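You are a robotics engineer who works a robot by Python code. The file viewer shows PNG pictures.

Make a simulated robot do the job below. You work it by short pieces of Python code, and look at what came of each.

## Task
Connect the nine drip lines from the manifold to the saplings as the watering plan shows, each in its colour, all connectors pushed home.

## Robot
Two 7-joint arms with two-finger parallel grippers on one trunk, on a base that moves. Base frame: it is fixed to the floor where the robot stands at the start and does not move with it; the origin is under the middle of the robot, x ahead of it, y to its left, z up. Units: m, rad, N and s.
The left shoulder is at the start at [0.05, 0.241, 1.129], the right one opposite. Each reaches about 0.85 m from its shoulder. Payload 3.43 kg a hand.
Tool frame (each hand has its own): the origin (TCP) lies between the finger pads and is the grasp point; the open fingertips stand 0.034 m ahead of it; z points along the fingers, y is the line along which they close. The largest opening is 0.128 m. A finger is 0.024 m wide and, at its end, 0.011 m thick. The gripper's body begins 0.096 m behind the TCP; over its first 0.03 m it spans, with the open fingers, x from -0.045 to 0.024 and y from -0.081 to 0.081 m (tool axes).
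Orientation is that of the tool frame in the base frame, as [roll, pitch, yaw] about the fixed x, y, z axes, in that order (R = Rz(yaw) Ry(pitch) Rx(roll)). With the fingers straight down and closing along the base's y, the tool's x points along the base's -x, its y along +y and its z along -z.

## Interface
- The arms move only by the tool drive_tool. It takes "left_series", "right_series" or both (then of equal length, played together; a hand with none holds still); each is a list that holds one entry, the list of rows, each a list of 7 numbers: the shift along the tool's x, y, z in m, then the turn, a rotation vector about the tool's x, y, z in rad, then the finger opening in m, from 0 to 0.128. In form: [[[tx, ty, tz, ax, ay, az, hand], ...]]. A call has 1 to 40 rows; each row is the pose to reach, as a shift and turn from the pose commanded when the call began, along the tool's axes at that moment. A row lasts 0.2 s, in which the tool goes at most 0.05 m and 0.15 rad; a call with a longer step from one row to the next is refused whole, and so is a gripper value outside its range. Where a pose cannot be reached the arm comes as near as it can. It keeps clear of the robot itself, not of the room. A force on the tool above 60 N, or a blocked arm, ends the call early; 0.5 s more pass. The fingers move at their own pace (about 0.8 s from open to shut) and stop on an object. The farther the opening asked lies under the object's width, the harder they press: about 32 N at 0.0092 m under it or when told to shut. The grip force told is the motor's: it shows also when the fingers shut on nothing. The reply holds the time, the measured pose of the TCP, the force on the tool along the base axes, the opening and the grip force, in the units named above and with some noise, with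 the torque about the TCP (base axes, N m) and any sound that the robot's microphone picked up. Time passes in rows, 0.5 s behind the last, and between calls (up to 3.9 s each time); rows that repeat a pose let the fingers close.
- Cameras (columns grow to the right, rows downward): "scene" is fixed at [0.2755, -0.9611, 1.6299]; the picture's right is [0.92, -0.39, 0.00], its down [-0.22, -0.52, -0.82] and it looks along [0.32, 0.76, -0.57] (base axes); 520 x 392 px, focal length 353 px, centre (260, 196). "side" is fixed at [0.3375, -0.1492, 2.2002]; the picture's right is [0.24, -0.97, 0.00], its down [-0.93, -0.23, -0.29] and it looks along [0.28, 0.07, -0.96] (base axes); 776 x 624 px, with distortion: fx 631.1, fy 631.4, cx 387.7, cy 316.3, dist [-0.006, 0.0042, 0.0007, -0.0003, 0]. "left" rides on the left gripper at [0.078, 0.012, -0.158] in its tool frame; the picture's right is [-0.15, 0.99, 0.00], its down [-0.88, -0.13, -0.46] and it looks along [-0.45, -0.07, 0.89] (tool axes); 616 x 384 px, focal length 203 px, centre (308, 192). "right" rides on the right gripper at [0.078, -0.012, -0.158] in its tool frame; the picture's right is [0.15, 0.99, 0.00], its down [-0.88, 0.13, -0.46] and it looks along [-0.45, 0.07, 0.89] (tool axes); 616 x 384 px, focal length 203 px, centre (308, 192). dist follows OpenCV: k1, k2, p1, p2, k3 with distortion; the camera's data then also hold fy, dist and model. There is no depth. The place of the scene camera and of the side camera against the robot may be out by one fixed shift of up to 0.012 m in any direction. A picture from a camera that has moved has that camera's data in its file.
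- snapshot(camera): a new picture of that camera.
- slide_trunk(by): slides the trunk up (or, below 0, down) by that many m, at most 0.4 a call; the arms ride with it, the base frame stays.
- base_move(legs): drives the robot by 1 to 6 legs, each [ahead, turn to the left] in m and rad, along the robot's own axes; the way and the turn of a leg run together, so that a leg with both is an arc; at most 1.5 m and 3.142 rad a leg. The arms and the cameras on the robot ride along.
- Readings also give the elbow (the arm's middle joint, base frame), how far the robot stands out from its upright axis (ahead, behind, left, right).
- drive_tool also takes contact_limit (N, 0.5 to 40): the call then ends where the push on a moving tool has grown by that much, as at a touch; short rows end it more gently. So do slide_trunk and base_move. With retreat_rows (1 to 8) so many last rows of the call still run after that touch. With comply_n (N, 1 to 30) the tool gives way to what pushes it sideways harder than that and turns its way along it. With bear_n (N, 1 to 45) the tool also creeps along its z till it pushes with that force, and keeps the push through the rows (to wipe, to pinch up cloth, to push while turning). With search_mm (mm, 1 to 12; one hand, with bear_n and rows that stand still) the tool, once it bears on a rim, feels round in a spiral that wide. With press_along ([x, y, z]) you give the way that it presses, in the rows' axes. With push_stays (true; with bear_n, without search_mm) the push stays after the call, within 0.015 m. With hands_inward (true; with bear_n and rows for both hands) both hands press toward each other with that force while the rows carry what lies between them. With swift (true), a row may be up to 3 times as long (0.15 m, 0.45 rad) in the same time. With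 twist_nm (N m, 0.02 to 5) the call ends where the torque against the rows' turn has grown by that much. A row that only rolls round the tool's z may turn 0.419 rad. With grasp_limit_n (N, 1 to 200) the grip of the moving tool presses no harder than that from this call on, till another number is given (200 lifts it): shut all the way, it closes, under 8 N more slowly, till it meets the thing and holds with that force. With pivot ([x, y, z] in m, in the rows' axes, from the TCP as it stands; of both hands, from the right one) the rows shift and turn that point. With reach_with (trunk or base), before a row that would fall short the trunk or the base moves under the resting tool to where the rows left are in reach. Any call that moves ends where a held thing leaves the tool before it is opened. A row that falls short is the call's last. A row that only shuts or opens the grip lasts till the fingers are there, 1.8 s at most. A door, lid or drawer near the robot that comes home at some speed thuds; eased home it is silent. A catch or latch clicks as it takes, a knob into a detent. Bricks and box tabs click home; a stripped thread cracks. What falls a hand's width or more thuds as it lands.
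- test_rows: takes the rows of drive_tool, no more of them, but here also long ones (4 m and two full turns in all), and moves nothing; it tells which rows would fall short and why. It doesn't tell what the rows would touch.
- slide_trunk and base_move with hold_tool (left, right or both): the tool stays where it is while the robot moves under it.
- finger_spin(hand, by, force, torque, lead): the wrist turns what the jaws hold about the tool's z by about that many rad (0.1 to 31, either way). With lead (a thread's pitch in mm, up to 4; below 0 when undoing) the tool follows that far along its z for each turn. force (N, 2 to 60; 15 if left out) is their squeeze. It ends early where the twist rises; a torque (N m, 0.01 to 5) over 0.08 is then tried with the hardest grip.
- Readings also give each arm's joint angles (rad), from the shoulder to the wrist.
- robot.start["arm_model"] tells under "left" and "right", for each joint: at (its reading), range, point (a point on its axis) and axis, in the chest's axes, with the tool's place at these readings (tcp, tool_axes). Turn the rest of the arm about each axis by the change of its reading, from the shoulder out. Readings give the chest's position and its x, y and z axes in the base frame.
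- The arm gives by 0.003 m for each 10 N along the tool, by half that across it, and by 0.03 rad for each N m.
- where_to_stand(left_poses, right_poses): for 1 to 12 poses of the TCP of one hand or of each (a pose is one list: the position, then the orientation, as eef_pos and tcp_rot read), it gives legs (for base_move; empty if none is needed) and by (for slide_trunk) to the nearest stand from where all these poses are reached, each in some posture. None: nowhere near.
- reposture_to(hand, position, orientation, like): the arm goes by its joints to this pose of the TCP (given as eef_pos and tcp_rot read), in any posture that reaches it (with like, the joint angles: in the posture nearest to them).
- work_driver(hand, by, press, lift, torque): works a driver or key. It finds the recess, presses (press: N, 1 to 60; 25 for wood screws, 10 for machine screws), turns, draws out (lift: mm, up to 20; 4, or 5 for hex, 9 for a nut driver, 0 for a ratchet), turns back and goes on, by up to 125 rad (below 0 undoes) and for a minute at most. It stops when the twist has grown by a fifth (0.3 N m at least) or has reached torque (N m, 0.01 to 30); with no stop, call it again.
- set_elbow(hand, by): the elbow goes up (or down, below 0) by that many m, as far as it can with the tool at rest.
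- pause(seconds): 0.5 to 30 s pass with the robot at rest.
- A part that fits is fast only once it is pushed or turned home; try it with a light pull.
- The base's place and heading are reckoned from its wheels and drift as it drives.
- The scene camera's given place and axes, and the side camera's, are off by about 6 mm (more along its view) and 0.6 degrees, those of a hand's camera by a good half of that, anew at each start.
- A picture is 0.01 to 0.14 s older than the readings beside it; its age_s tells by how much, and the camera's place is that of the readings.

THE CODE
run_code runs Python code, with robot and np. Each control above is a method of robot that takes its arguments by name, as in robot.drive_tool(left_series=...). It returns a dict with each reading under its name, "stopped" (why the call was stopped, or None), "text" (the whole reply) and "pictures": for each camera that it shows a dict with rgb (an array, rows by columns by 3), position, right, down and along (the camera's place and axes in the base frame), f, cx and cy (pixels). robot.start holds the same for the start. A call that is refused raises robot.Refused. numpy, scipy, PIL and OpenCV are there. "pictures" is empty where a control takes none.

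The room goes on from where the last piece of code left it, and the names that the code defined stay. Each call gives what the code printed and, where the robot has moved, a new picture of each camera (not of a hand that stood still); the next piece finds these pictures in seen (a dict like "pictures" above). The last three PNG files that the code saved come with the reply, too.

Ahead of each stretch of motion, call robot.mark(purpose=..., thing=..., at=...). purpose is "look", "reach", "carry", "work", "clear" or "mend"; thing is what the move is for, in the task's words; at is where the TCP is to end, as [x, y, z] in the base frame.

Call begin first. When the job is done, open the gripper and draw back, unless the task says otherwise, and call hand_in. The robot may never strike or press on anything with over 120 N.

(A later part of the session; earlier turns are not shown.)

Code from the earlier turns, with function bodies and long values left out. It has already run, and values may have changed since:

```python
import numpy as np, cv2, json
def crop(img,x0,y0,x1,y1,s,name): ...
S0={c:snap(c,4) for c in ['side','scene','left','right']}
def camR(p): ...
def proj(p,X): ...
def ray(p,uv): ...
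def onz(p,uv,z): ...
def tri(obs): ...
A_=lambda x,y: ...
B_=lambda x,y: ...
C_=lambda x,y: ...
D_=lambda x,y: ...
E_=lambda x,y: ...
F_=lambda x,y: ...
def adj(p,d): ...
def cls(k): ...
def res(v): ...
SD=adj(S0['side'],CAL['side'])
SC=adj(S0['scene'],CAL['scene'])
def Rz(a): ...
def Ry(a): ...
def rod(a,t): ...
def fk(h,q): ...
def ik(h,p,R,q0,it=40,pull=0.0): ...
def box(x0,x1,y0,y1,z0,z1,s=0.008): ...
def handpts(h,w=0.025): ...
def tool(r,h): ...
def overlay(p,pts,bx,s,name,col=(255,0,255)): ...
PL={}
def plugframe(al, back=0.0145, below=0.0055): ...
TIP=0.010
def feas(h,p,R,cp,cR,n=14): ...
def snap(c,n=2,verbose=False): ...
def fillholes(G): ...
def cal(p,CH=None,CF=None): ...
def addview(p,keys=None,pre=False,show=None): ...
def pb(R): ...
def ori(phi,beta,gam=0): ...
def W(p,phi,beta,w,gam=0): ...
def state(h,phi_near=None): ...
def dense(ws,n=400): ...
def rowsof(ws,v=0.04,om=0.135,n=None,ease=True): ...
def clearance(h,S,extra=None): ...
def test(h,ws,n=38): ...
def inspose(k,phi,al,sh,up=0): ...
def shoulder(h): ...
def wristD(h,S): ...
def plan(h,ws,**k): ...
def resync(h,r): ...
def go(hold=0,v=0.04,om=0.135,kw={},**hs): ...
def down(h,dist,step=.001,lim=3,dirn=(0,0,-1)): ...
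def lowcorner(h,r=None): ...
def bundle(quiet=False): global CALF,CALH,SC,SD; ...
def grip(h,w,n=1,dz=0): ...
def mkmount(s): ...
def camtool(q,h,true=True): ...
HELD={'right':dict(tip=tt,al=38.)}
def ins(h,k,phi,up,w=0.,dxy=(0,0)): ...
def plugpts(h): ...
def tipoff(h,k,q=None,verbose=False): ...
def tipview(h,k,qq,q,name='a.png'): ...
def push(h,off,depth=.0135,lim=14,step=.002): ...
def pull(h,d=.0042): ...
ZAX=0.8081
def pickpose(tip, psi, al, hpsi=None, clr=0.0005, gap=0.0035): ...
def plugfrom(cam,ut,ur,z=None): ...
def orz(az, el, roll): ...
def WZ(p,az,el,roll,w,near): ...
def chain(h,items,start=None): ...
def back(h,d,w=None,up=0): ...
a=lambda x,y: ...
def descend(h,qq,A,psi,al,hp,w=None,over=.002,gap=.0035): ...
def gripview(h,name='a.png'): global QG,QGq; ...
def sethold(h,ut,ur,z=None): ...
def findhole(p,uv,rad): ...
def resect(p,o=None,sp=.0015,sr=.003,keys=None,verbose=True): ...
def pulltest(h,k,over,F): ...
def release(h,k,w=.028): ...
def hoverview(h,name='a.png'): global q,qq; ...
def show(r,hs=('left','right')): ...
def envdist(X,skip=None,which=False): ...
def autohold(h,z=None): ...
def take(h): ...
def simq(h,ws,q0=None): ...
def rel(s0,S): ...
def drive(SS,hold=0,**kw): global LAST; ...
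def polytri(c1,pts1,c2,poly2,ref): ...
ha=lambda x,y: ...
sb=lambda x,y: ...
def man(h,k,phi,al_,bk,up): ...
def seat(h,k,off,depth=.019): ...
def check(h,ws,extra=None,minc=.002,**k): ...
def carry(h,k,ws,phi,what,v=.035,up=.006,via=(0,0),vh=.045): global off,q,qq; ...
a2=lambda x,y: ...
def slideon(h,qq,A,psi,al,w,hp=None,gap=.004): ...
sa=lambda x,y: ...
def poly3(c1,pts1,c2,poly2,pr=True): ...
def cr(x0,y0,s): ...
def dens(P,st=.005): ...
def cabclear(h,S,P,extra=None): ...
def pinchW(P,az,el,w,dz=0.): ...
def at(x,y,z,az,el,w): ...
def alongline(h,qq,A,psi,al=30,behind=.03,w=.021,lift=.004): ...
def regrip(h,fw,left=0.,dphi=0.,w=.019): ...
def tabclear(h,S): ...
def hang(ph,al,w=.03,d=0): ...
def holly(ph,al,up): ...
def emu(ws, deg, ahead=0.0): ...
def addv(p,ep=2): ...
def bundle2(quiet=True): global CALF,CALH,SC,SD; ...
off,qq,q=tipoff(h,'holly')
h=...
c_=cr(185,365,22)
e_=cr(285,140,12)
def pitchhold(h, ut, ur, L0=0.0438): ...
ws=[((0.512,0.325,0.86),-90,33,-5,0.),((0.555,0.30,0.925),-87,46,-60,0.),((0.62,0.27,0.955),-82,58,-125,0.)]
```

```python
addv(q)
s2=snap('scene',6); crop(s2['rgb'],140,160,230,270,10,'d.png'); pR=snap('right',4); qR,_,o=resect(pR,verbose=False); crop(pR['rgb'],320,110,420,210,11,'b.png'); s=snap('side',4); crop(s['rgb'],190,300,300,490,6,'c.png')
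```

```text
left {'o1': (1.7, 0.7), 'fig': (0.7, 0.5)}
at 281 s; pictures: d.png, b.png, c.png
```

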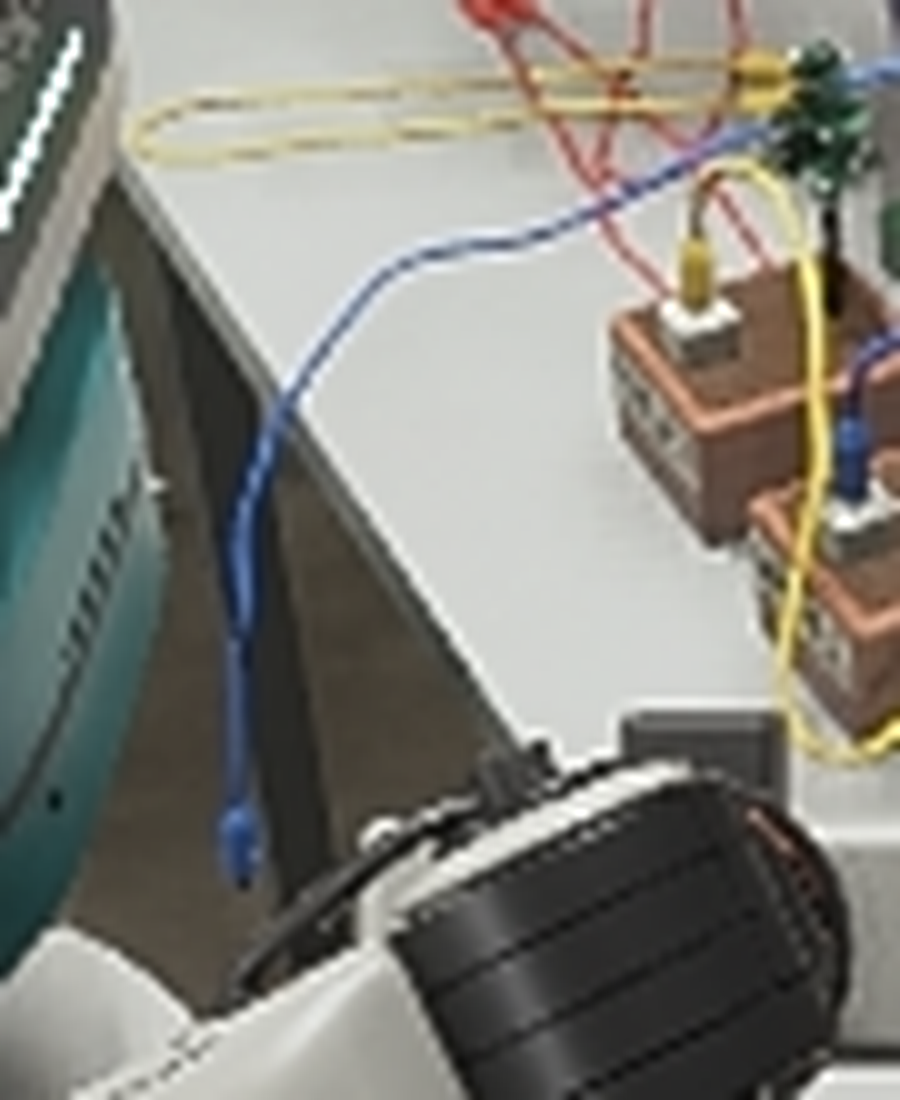

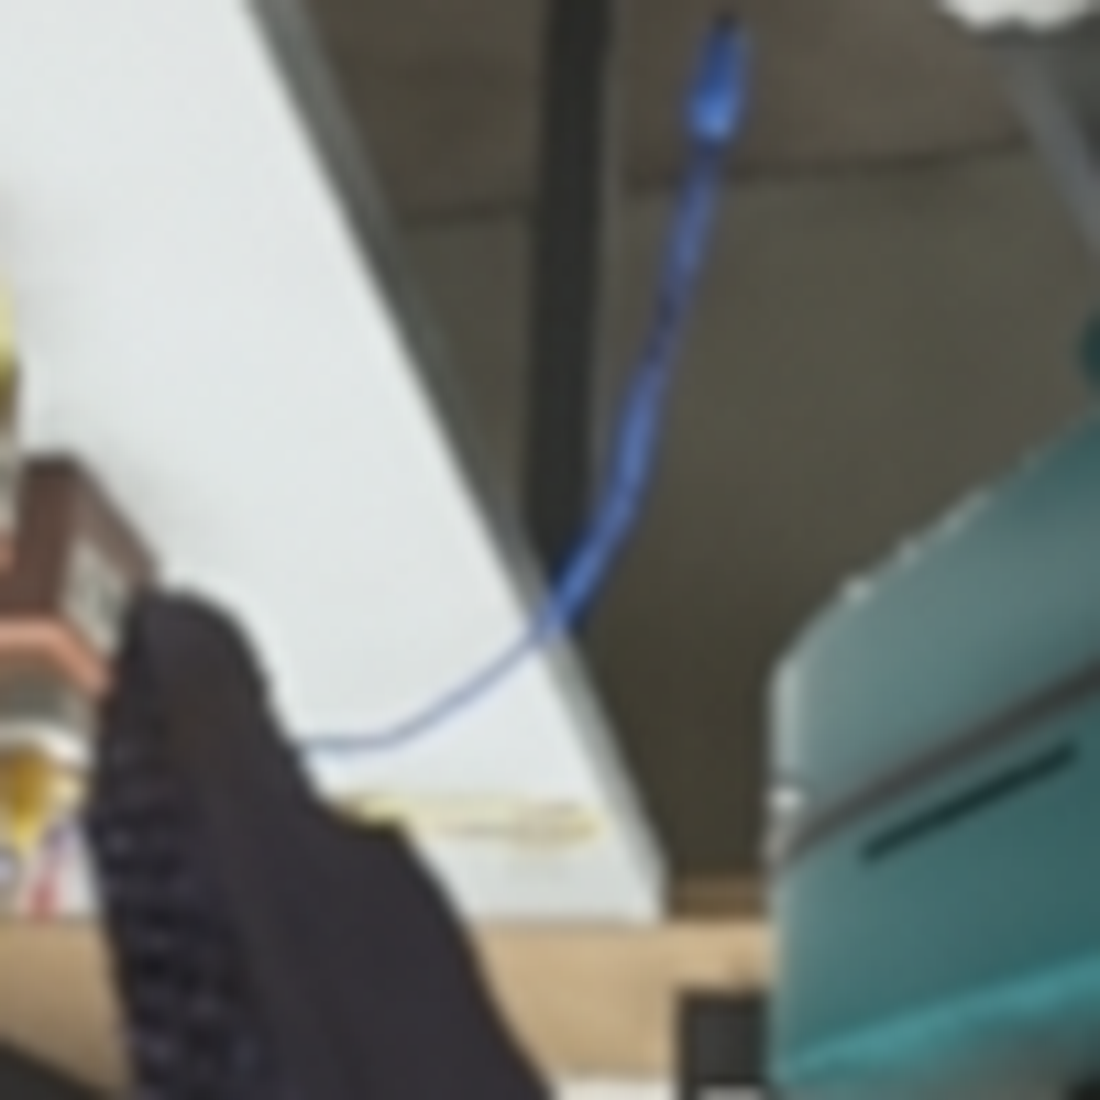

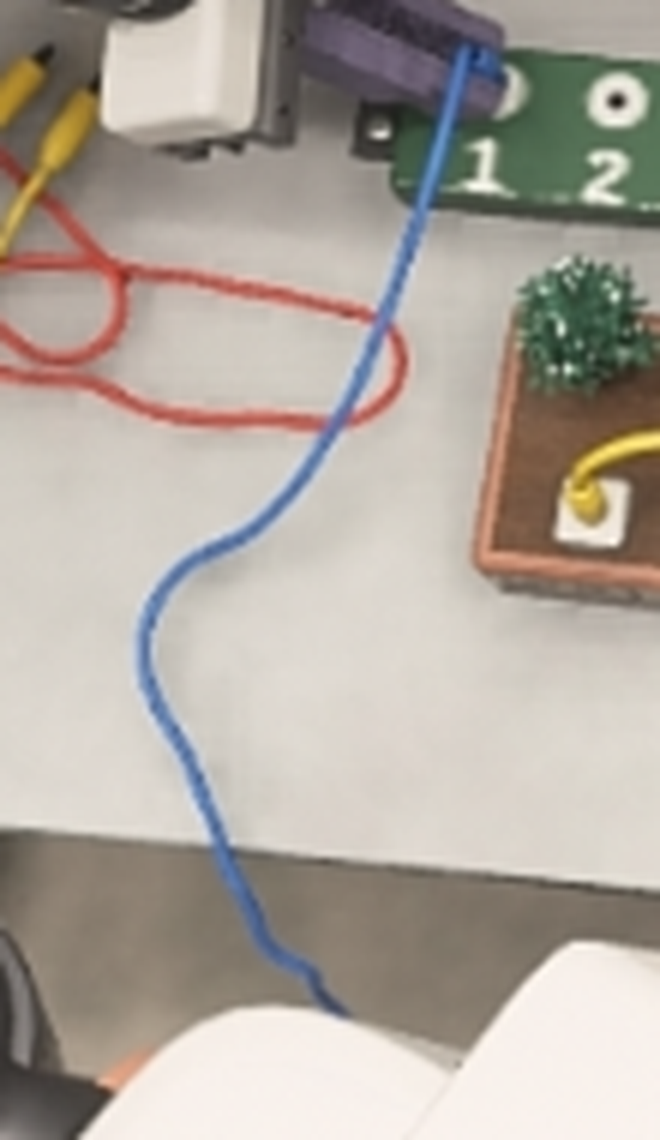

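```python
d_=cr(140,160,10); b_=cr(320,110,11); c_=cr(190,300,6)
Xr,e=tri([(SC,np.array(d_(238,810))),(qR,np.array(b_(712,140)))]); Xt,e2=tri([(SC,np.array(d_(243,888))),(qR,np.array(b_(728,15)))]); print(Xr,Xt,e,e2)
BH=poly3(SD,[c_(*u) for u in[(400,280),(340,420),(250,530),(165,590),(145,660),(185,765),(225,860),(265,950),(305,975),(340,1012)]],SC,[d_(*u) for u in[(780,125),(610,205),(510,243),(410,262),(345,325),(285,410),(250,490),(240,570),(240,680),(238,810)]])
TIPY=Xt
for ph in(-30,-45,-55,-65,-75):
  for al in(30,):
    x=hang(ph,al); w1=W([.60,.33,1.0],-70,30,.03); w2=W([.40,.45,.92],-70,35,.03); w3=hang(ph,al,d=.12); w3[:3]+=[-.02,.04,0]
    t=robot.test_rows(left_series=[rel(state(h),chain(h,[w1,w2,w3,x]))])['text']; print(ph,x[:3],tabclear(h,[x]),[float(wristD(h,[w])[0]) for w in (w1,w2,w3,x)],t[:250])
```

```text
[0.3362 0.1831 0.6446] [0.3324 0.2019 0.5855] [array([ 0.3, -0.2]), array([ 0.4, -0.2])] [array([ 0.1, -0.1]), array([ 0.1, -0.1])]
   [0.588 0.209 0.899] miss 1.0
   [0.538 0.22  0.876] miss 0.5
   [0.496 0.248 0.847] miss 0.2
   [0.47  0.277 0.826] miss 0.3
   [0.444 0.276 0.825] miss 0.3
   [0.412 0.253 0.815] miss 0.4
   [0.384 0.233 0.798] miss 0.3
   [0.357 0.223 0.741] miss 0.0
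   [0.352 0.208 0.73 ] miss 0.0
   [0.343 0.206 0.667] miss 0.0
-30 [0.3153 0.2118 0.635 ] 0.05 [0.355, 0.359, 0.259, 0.291] left hand would fall short: row 2, 3, 4 (row 2: joint 2 at its end (1 is at the shoulder); short by 0.07 m and 0.017 rad; another posture of the arm reaches the last pose; with reach_with the robot looks for a place from which the rows are in reach)
-45 [0.3184 0.2159 0.635 ] 0.029 [0.355, 0.359, 0.264, 0.292] left hand would fall short: row 2, 3, 4 (row 2: joint 2 at its end (1 is at the shoulder); short by 0.07 m and 0.017 rad; another posture of the arm reaches the last pose; with reach_with the robot looks for a place from which the rows are in reach)
-55 [0.321  0.2182 0.635 ] 0.016 [0.355, 0.359, 0.268, 0.294] left hand would fall short: row 2, 3, 4 (row 2: joint 2 at its end (1 is at the shoulder); short by 0.07 m and 0.017 rad; another posture of the arm reaches the last pose; with reach_with the robot looks for a place from which the rows are in reach)
-65 [0.324  0.2199 0.635 ] 0.004 [0.355, 0.359, 0.271, 0.295] left hand would fall short: row 2, 3, 4 (row 2: joint 2 at its end (1 is at the shoulder); short by 0.07 m and 0.017 rad; another posture of the arm reaches the last pose; with reach_with the robot looks for a place from which the rows are in reach)
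-75 [0.3273 0.2211 0.635 ] -0.006 [0.355, 0.359, 0.274, 0.298] left hand would fall short: row 2, 3, 4 (row 2: joint 2 at its end (1 is at the shoulder); short by 0.07 m and 0.017 rad; another posture of the arm reaches the last pose; with reach_with the robot looks for a place from which the rows are in reach)
at 281 s; pictures: scene, side
```

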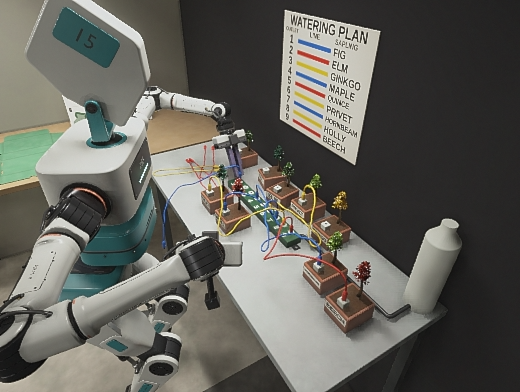

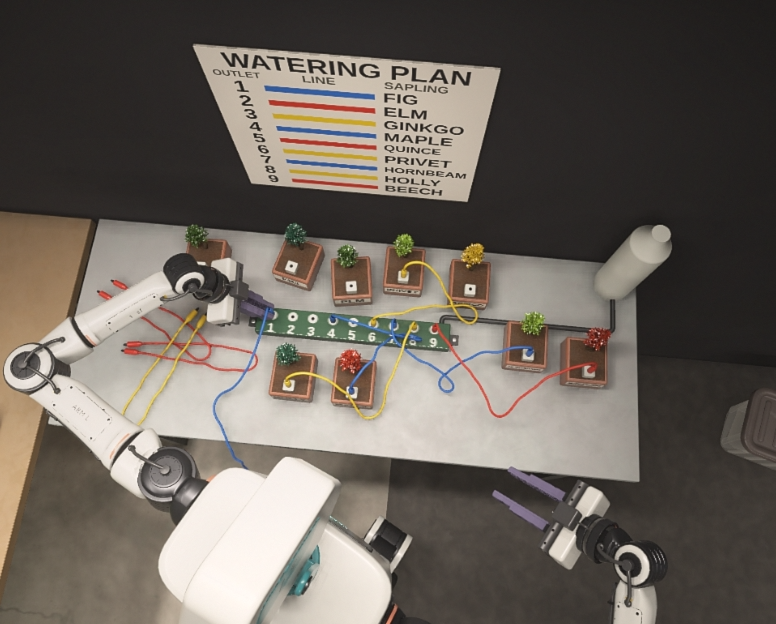

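```python
bundle2(); off,qq,q=tipoff(h,'o1',verbose=True)
SKIP='o1'; ok=seat(h,'o1',off); SKIP=None; print(ok)
```

```text
cost 40.4 n 412 change mm {'o1': [0.7, -0.4, 0.2], 'o2': [0.6, -0.5, 0.2], 'o3': [0.6, -0.5, 0.2], 'o4': [0.6, -0.5, 0.2], 'o5': [0.5, -0.5, 0.2], 'o6': [0.5, -0.6, 0.2], 'o7': [0.5, -0.6, 0.2], 'o8': [0.4, -0.6, 0.2], 'o9': [0.4, -0.6, 0.2], 'quince': [0.8, -0.4, 0.2], 'fig': [0.6, -0.5, 0.2], 'elm': [0.6, -0.6, 0.2], 'privet': [0.5, -0.6, 0.2], 'ginkgo': [0.4, -0.7, 0.2], 'hornbeam': [0.0, 0.0, 0.2], 'beech': [0.1, -0.7, 0.2], 'holly': [0.5, -0.4, 0.2], 'maple': [0.4, -0.5, 0.2]}
pre [[ 1.3934  0.5441 -0.014 ]
 [-0.1749 -0.4613 -1.4063]] mount [ 1.1358  1.119  -0.2564 -3.6225  2.3344  1.9219] [-1.314   2.6383  5.562  -1.3334  1.9386  1.7444]
left before {'o1': (0.7, 0.3), 'fig': (0.1, 0.2)} 
 d [-0.0007  0.0007  0.0004 -0.0001  0.0007  0.0003] rms after 0.06
tip - hole [-1.6 -1.4  7.9] holes seen ['o1', 'fig'] lean [-76.4  25.    0.4]
t 284.4 left [0.6789 0.2304 0.8693] [-76.   25.   -0.3] F [-1.1, 1.4, 2.6] w 0.0112 q [1.26, 1.58, -1.36, 1.95, -1.33, 1.13, 2.45]
  STOP stopped in row 12 (left hand): the force on the tool changed by as much as was asked; the 
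   {'heard': 'snap'}
tip - hole [  0.9   0.5 -11.7] holes seen ['fig'] lean [-76.2  25.1  -0.1]
t 285.3 left [0.6787 0.2303 0.8694] [-76.1  24.9   0.1] F [0.97, 1.5, -2.52] w 0.0112 q [1.26, 1.58, -1.36, 1.95, -1.34, 1.12, 2.46]
tip - hole [  0.7   0.8 -11.5] holes seen ['fig'] lean [-76.1  24.9   0. ]
heard snap holds True
True
at 285 s; pictures: scene, left, side
```

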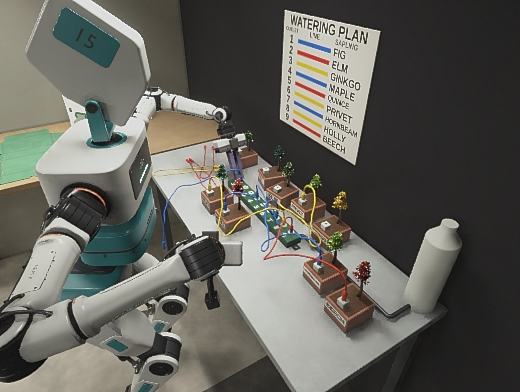

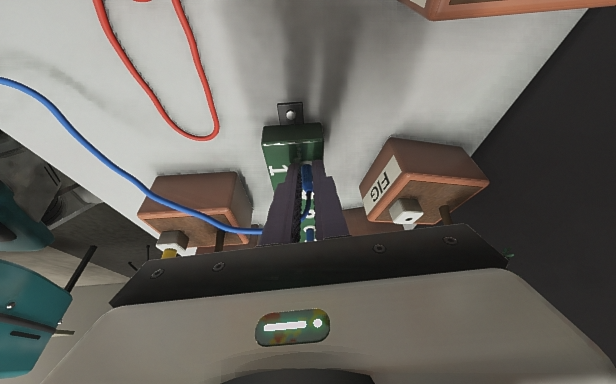

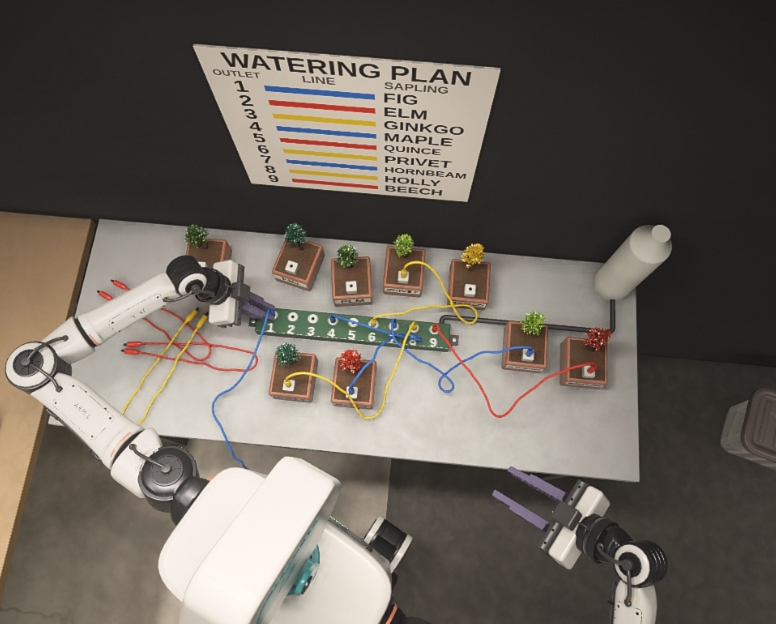

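```python
ws=chain(h,[back(h,.035,w=.028),((0.655,0.285,0.955),-70,66,-160,.028),((0.615,0.34,0.97),-50,68,-85,.028),((0.585,0.39,0.93),-22,62,0,.028)])
SKIP='o1'; okc=check(h,ws); SKIP=None
if okc:
    release(h,'o1'); robot.mark(purpose='reach',thing='yellow line connector',at=pickpose(*PL['Yl2'],30)[0].tolist())
    go(left=ws); q=snap(h,4); qq,_,o=resect(q,verbose=False); crop(q['rgb'],100,30,500,280,3.6,'b.png')
    crop(S0['side']['rgb'],85,270,270,440,8,'c.png')
```

```text
left rows 21 wristD [0.281, 0.376] clear (0.0696, 'p_fig', 0) | every row is in reach
released 0.0284 [-0.3, -0.4, 0.2] None
t 290.8 left [0.5833 0.3906 0.9308] [157.7 -28.2  -0.3] F [-0.3, -0.1, 0.3] w 0.0284 q [1.59, 2.32, -1.48, 2.32, -1.49, 1.17, -0.04]
at 291 s; pictures: scene, left, side, b.png, c.png
```

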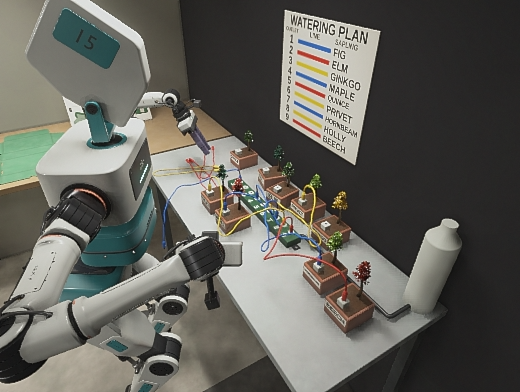

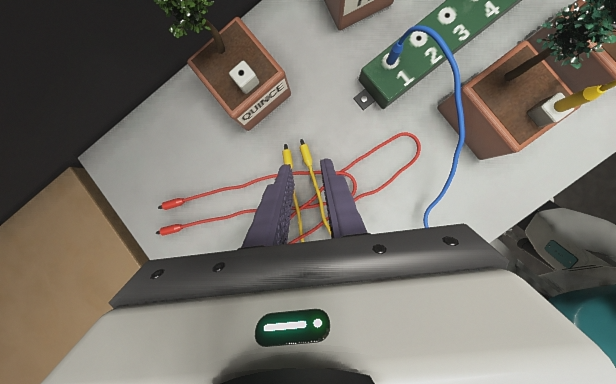

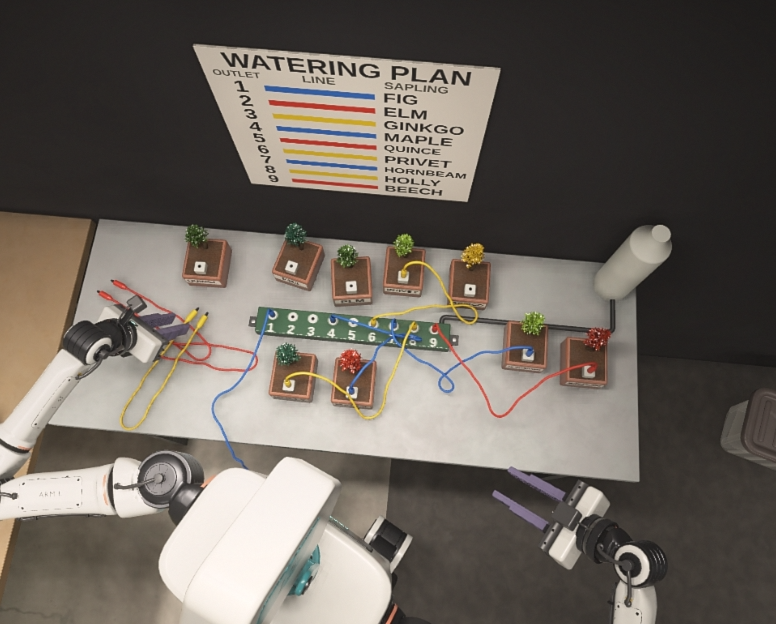

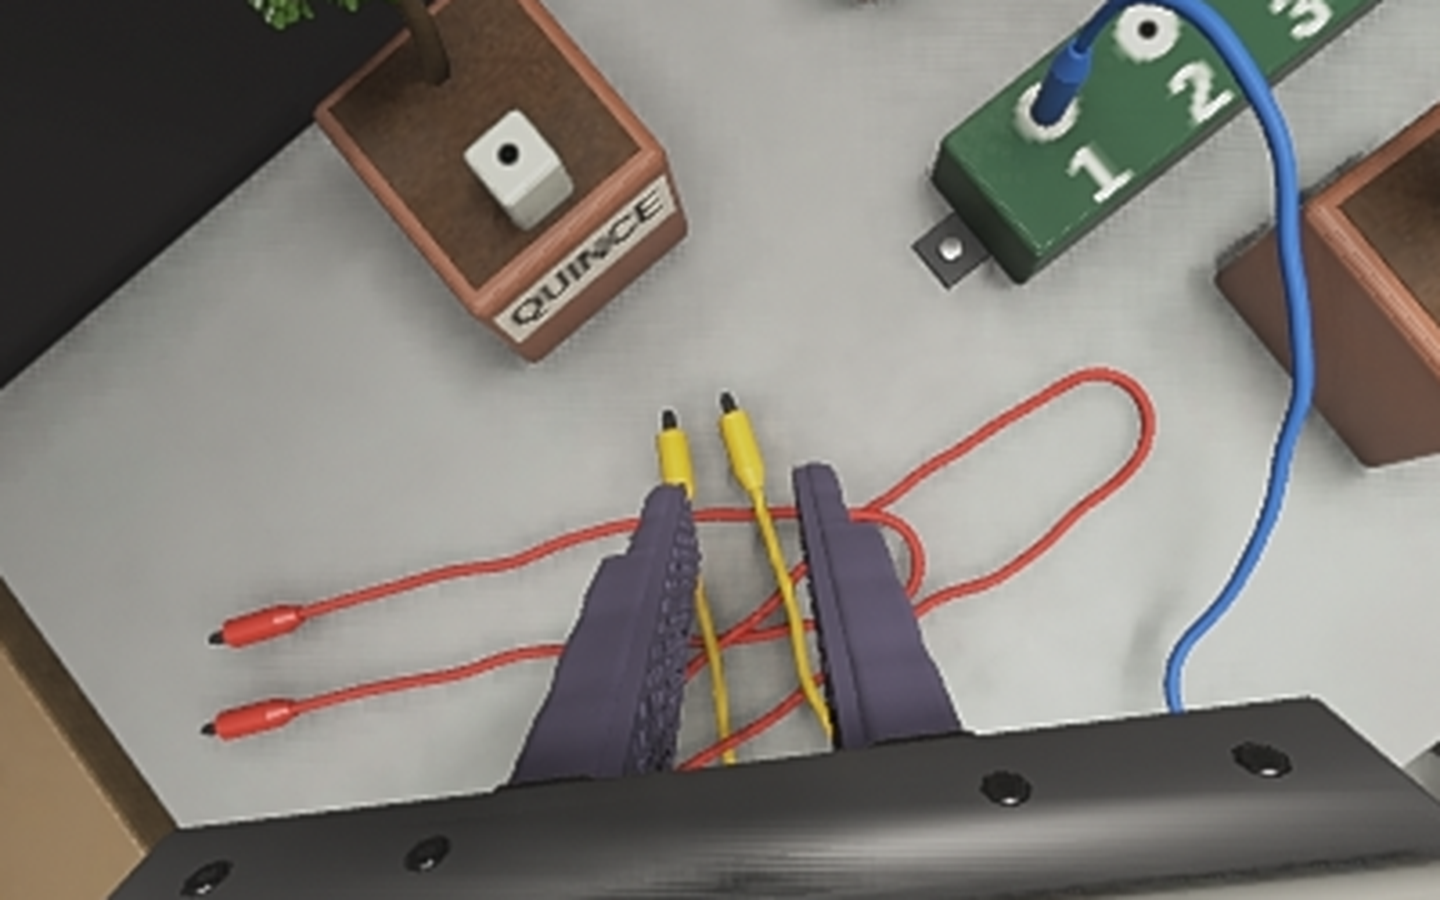

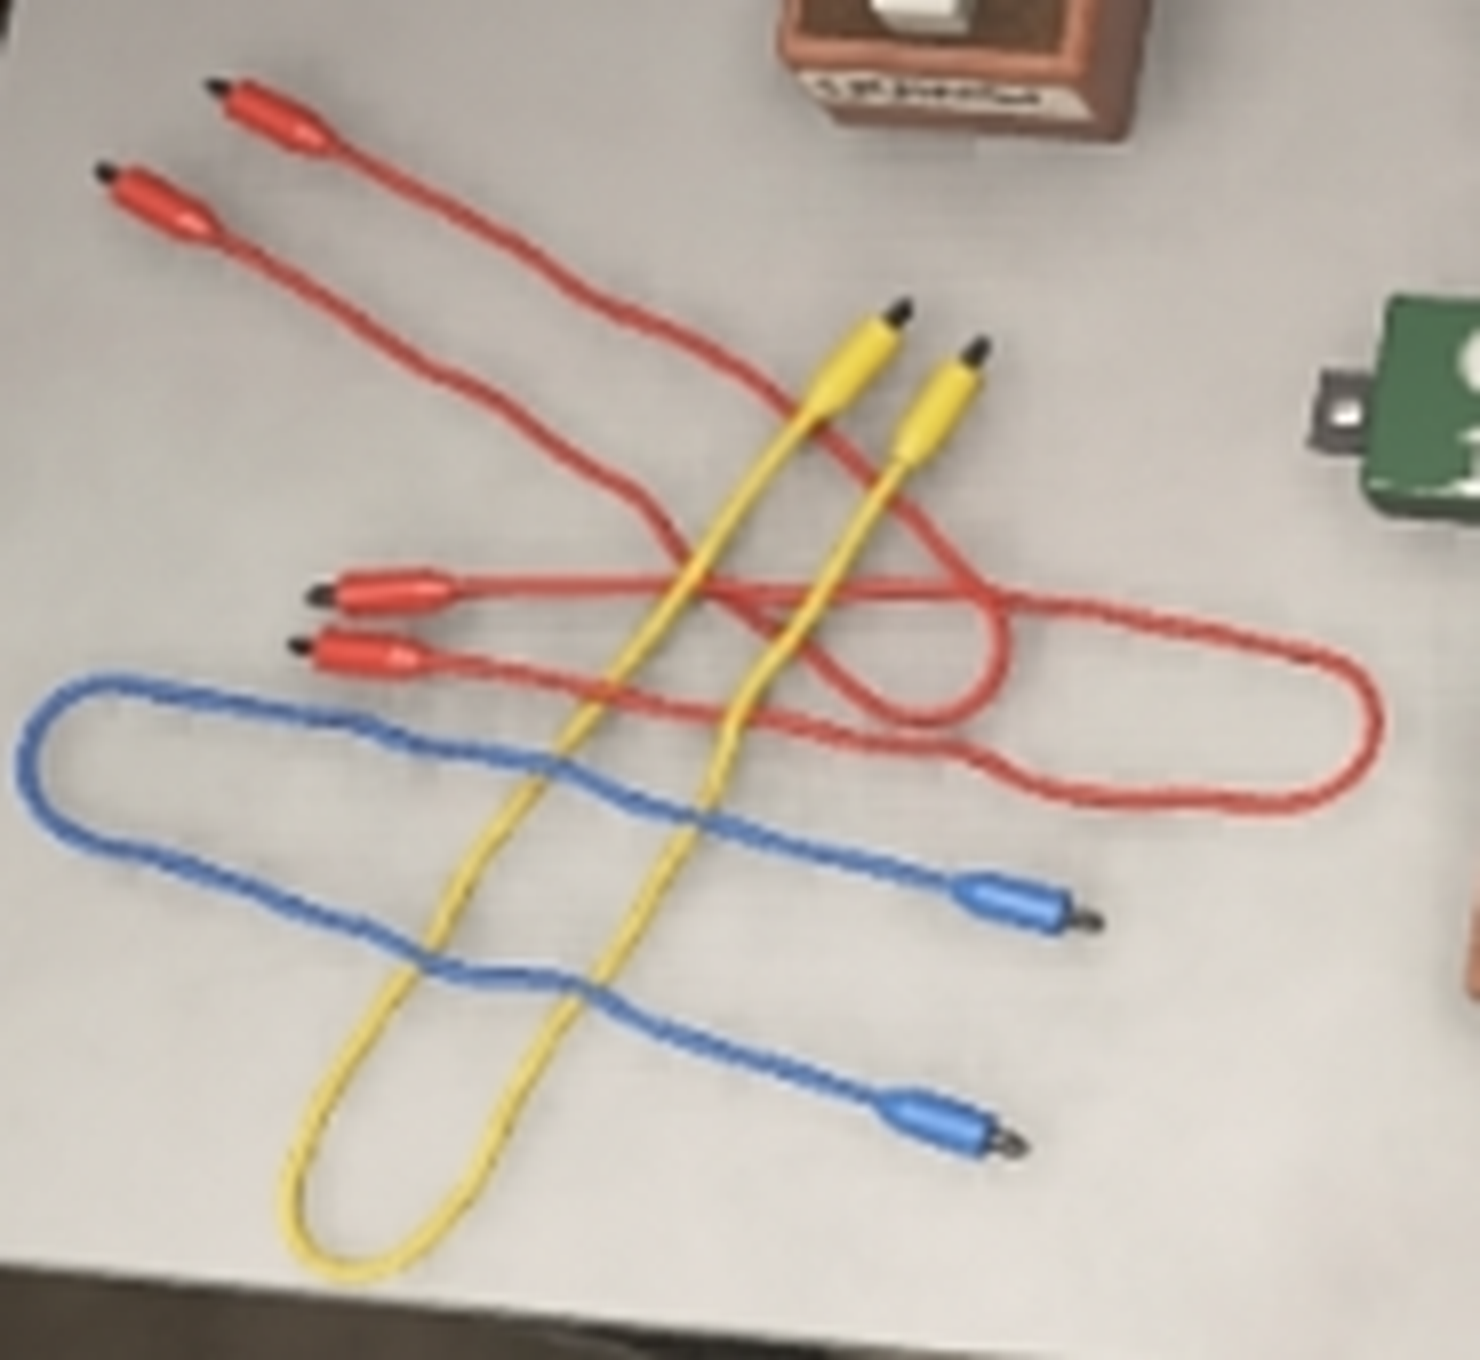

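```python
addv(q); b_=cr(100,30,3.6)
A,psi=plugfrom(qq,b_(726,393),b_(756,487)); A1,psi1=plugfrom(SD,cr(85,270,8)(908,298),cr(85,270,8)(815,415))
p,R,sh,dd=pickpose(A,psi,33); t=W(p+[-.006,.002,.022],psi-180,-57,.018)
ws=chain(h,[W([.595,.385,.885],psi-180,-45,.02),t])
if check(h,ws): go(left=ws); hoverview(h)
```

```text
left {'o2': (0.1, 0.5), 'o3': (0.1, 0.6), 'quince': (0.4, 0.2)}
plug [0.6575 0.3678 0.8076] -11.9 len 0.0412
plug [0.6641 0.3925 0.8076] -19.1 len 0.0427
left rows 7 wristD [0.249, 0.277] clear (0.0726, 'p_quince', 5) | every row is in reach
t 292.9 left [0.6013 0.3794 0.85  ] [168.  -57.5  -0.4] F [-0.1, 0.4, -0.3] w 0.0179 q [1.72, 2.57, -2.2, 2.38, -2.24, 0.3, 0.2]
holes ['o2', 'o3', 'o5', 'quince']
at 293 s; pictures: scene, left, side, a.png
```

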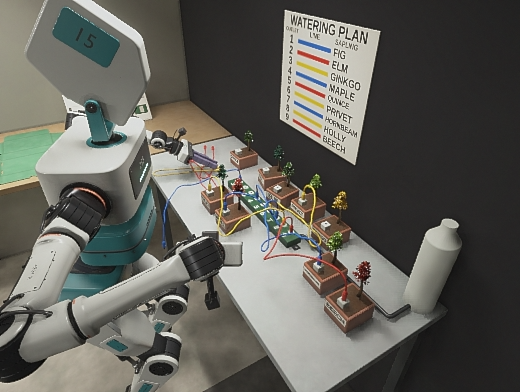

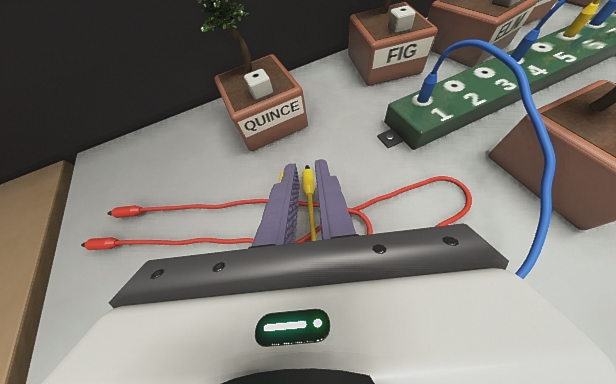

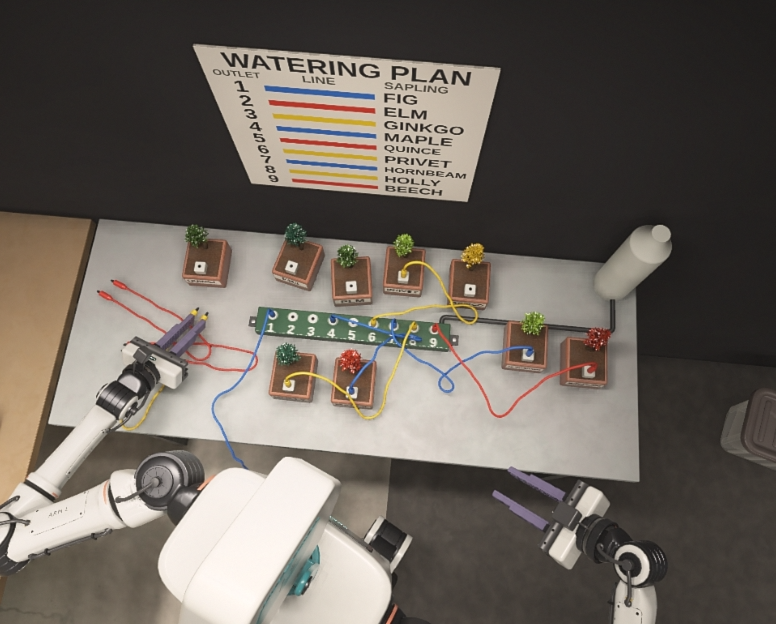

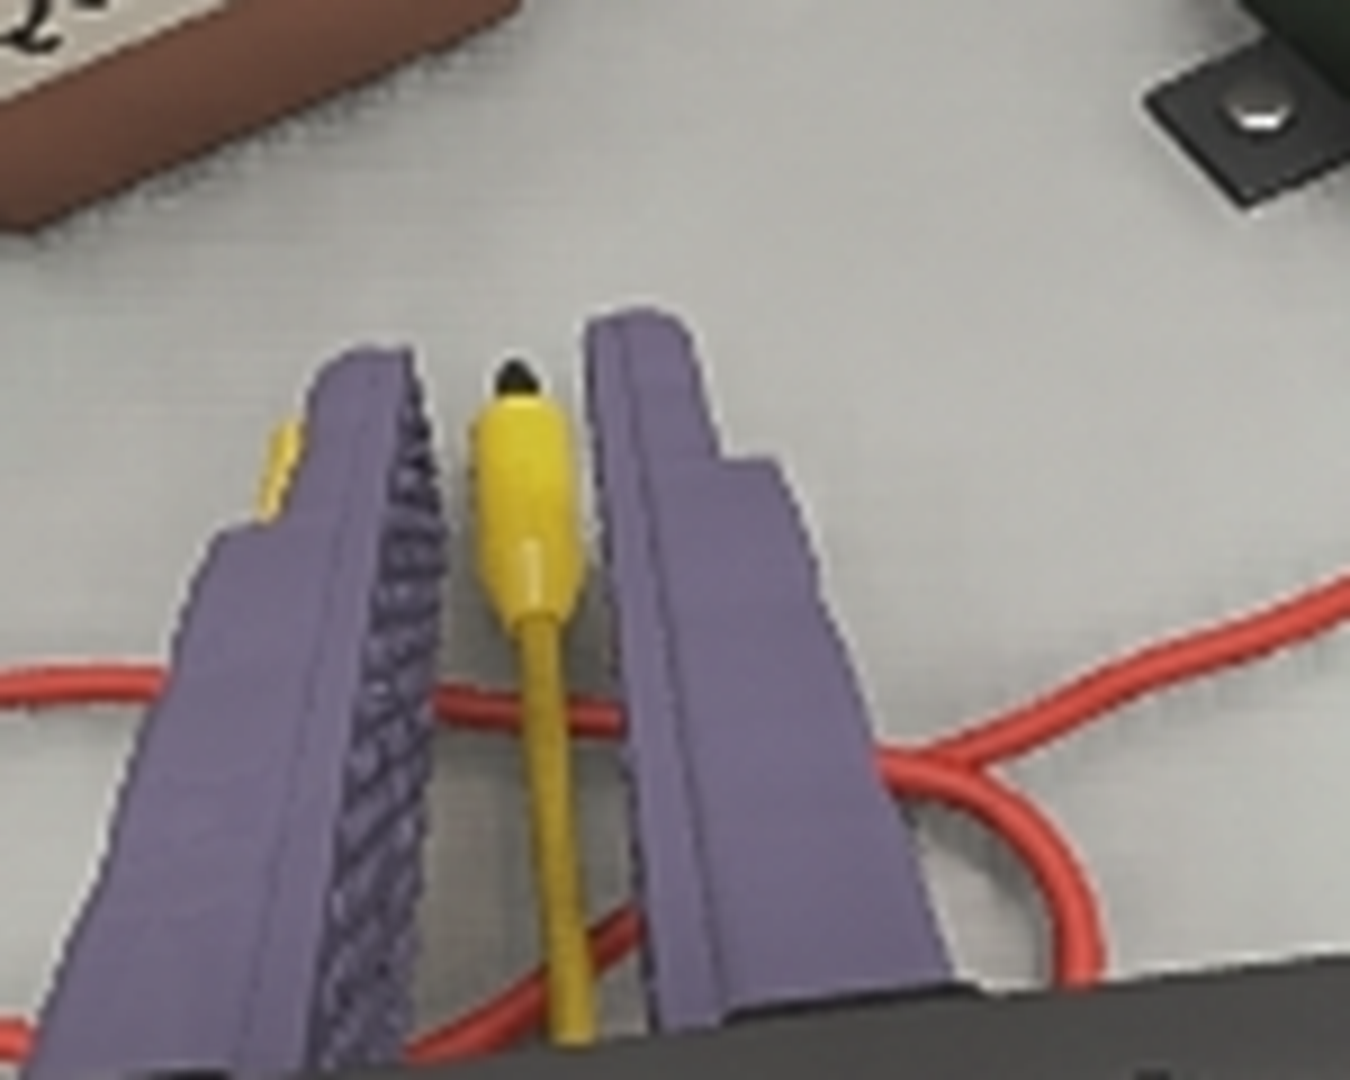

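```python
A,psi=plugfrom(qq,a(514,361),a(538,620),z=.807)
p,R,sh,dd=pickpose(A,psi,33,-15); t=chain(h,[W(p,-15-180,-57,.017)])
if check(h,t):
    r=descend(h,qq,A,psi,33,-15,w=.017)
    if r is not None: print(take(h))
```

```text
plug [0.6584 0.3682 0.8065] -11.9 len 0.0411
left rows 2 wristD [0.279, 0.289] clear (0.0656, 'p_quince', 0) | every row is in reach
target [0.6112 0.3793 0.8296] shift [ 10.7  -0.7 -21.3] clear (0.0656, 'p_quince', 0)
t 294.9 left [0.6135 0.3778 0.8287] [164.8 -57.4  -0.3] F [1.0, 0.0, 2.1] w 0.0179 q [1.7, 2.45, -2.25, 2.28, -2.24, 0.2, 0.2]
t 295.5 left [0.6133 0.3784 0.8291] [164.8 -57.5  -0.1] F [-0.61, -0.32, 2.34] w 0.0116 q [1.7, 2.45, -2.25, 2.28, -2.24, 0.2, 0.19]
C1 [0.6347 0.3723 0.8001] [164.7 -57.5  -0.1] ['o2', 'o3', 'o5', 'quince']
tip [0.0069 0.0016 0.0497] planned [0.0084 0.     0.0524] al 32.5 gap 0.0005
False
at 296 s; pictures: scene, left, side, g.png
```

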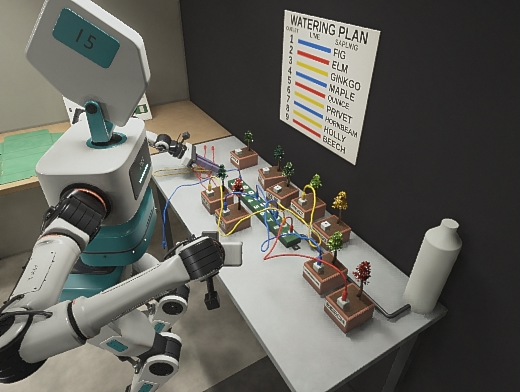

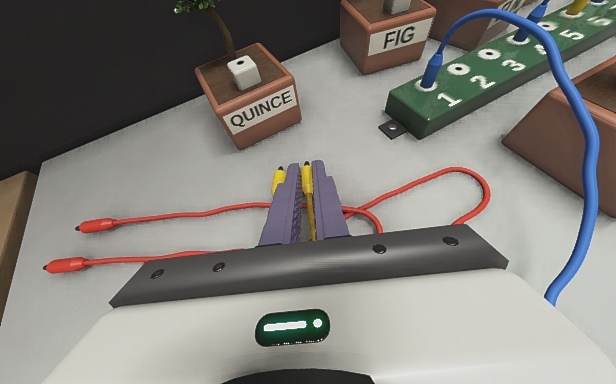

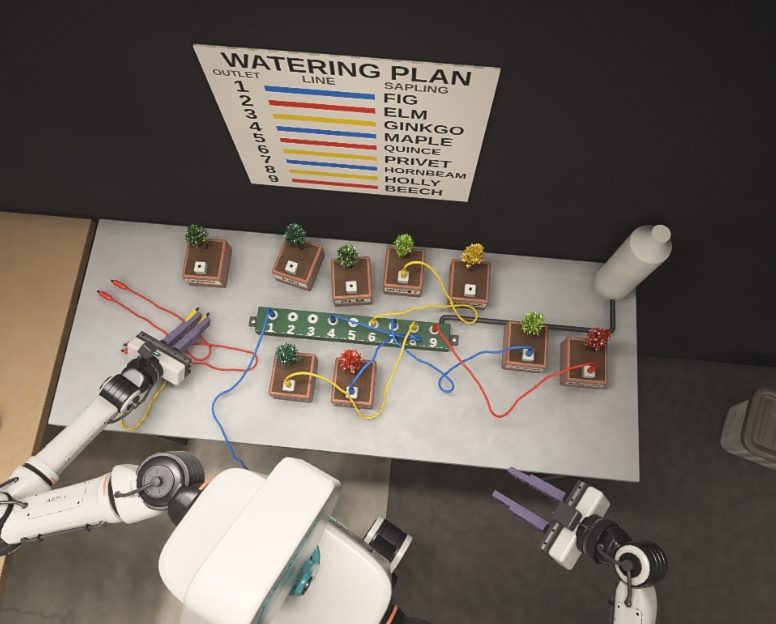

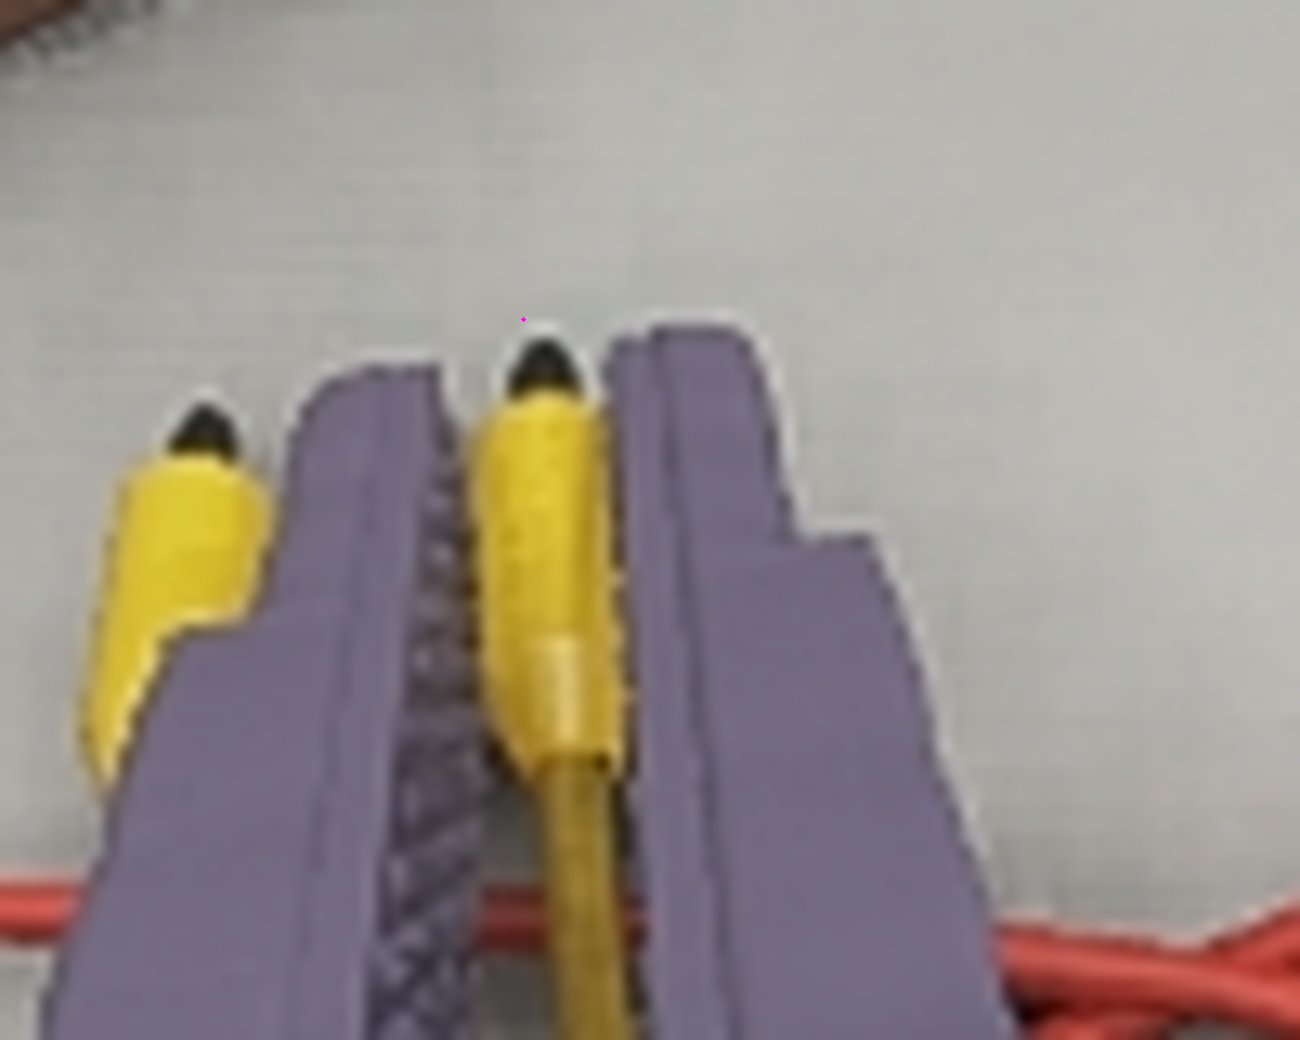

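```python
g_=cr(265,135,13); pitchhold(h,g_(543,339),g_(575,765))
s=snap('side',6); crop(s['rgb'],180,300,225,345,24,'c.png')
pt,Rt=camtool(QGq,h); print(proj(SD,[pt+Rt@HELD[h]['tip']]))
```

```text
pitch 4.25 al 28.3 tip [0.0069 0.0015 0.0511] yaw 0.6 gap 0.0027
[[209.2279 312.499 ]]
at 296 s; pictures: c.png
```

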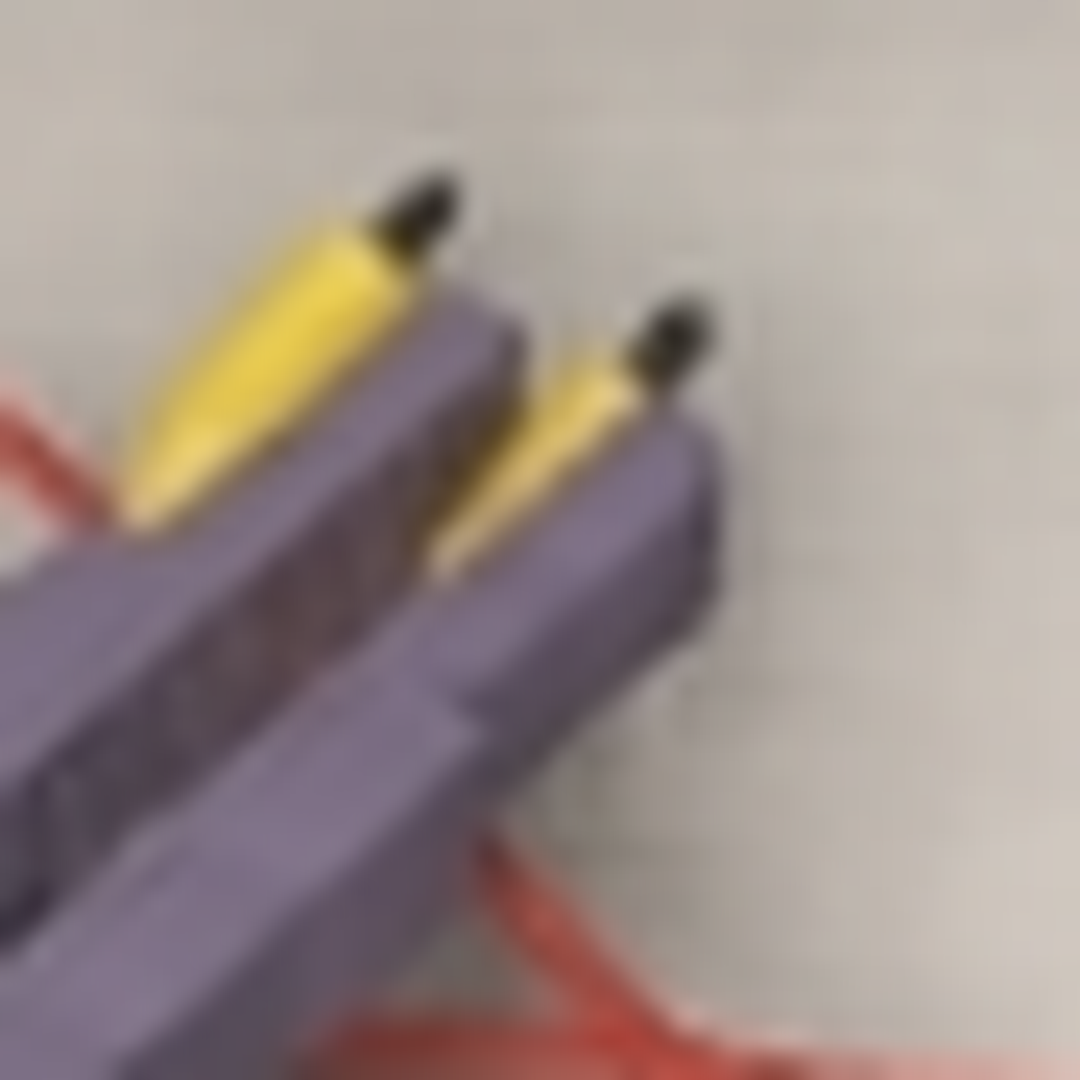

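```python
ws=[((0.622,0.374,0.862),-17,35,-5,0.),((0.645,0.35,0.925),-35,48,-55,0.),((0.668,0.29,0.985),-62,58,-125,0.),((0.685,0.195,1.0),-84,62,-175,0.)]
SKIP='o3'
for ph in(-78,-86,-94): print(ph,clearance(h,[ins(h,'o3',ph,u) for u in(.06,.03,0,-.011)]))
wc=chain(h,ws+[ins(h,'o3',-86,.045),ins(h,'o3',-86,.006)]); okc=check(h,wc,extra=plugpts(h)); SKIP=None
if okc:
    robot.mark(purpose='carry',thing='yellow line to outlet 3',at=wc[-1][:3].tolist())
    go(left=wc[:3],v=.03); s=snap('side'); crop(s['rgb'],60,240,340,480,5,'c.png')
```

```text
-78 (0.019, 'c_holly', 3)
-86 (0.028, 'c_holly', 3)
-94 (0.0304, 'plug_o4', 3)
left rows 23 wristD [0.277, 0.397] clear (0.0313, 'plug_o4', 21) | every row is in reach
t 299.1 left [0.6667 0.2899 0.984 ] [-121.6   17.6   27.5] F [0.7, -0.7, -0.4] w 0.0115 q [1.01, 1.9, -0.92, 1.99, -1.03, 1.14, 1.52]
at 300 s; pictures: scene, left, side, c.png
```

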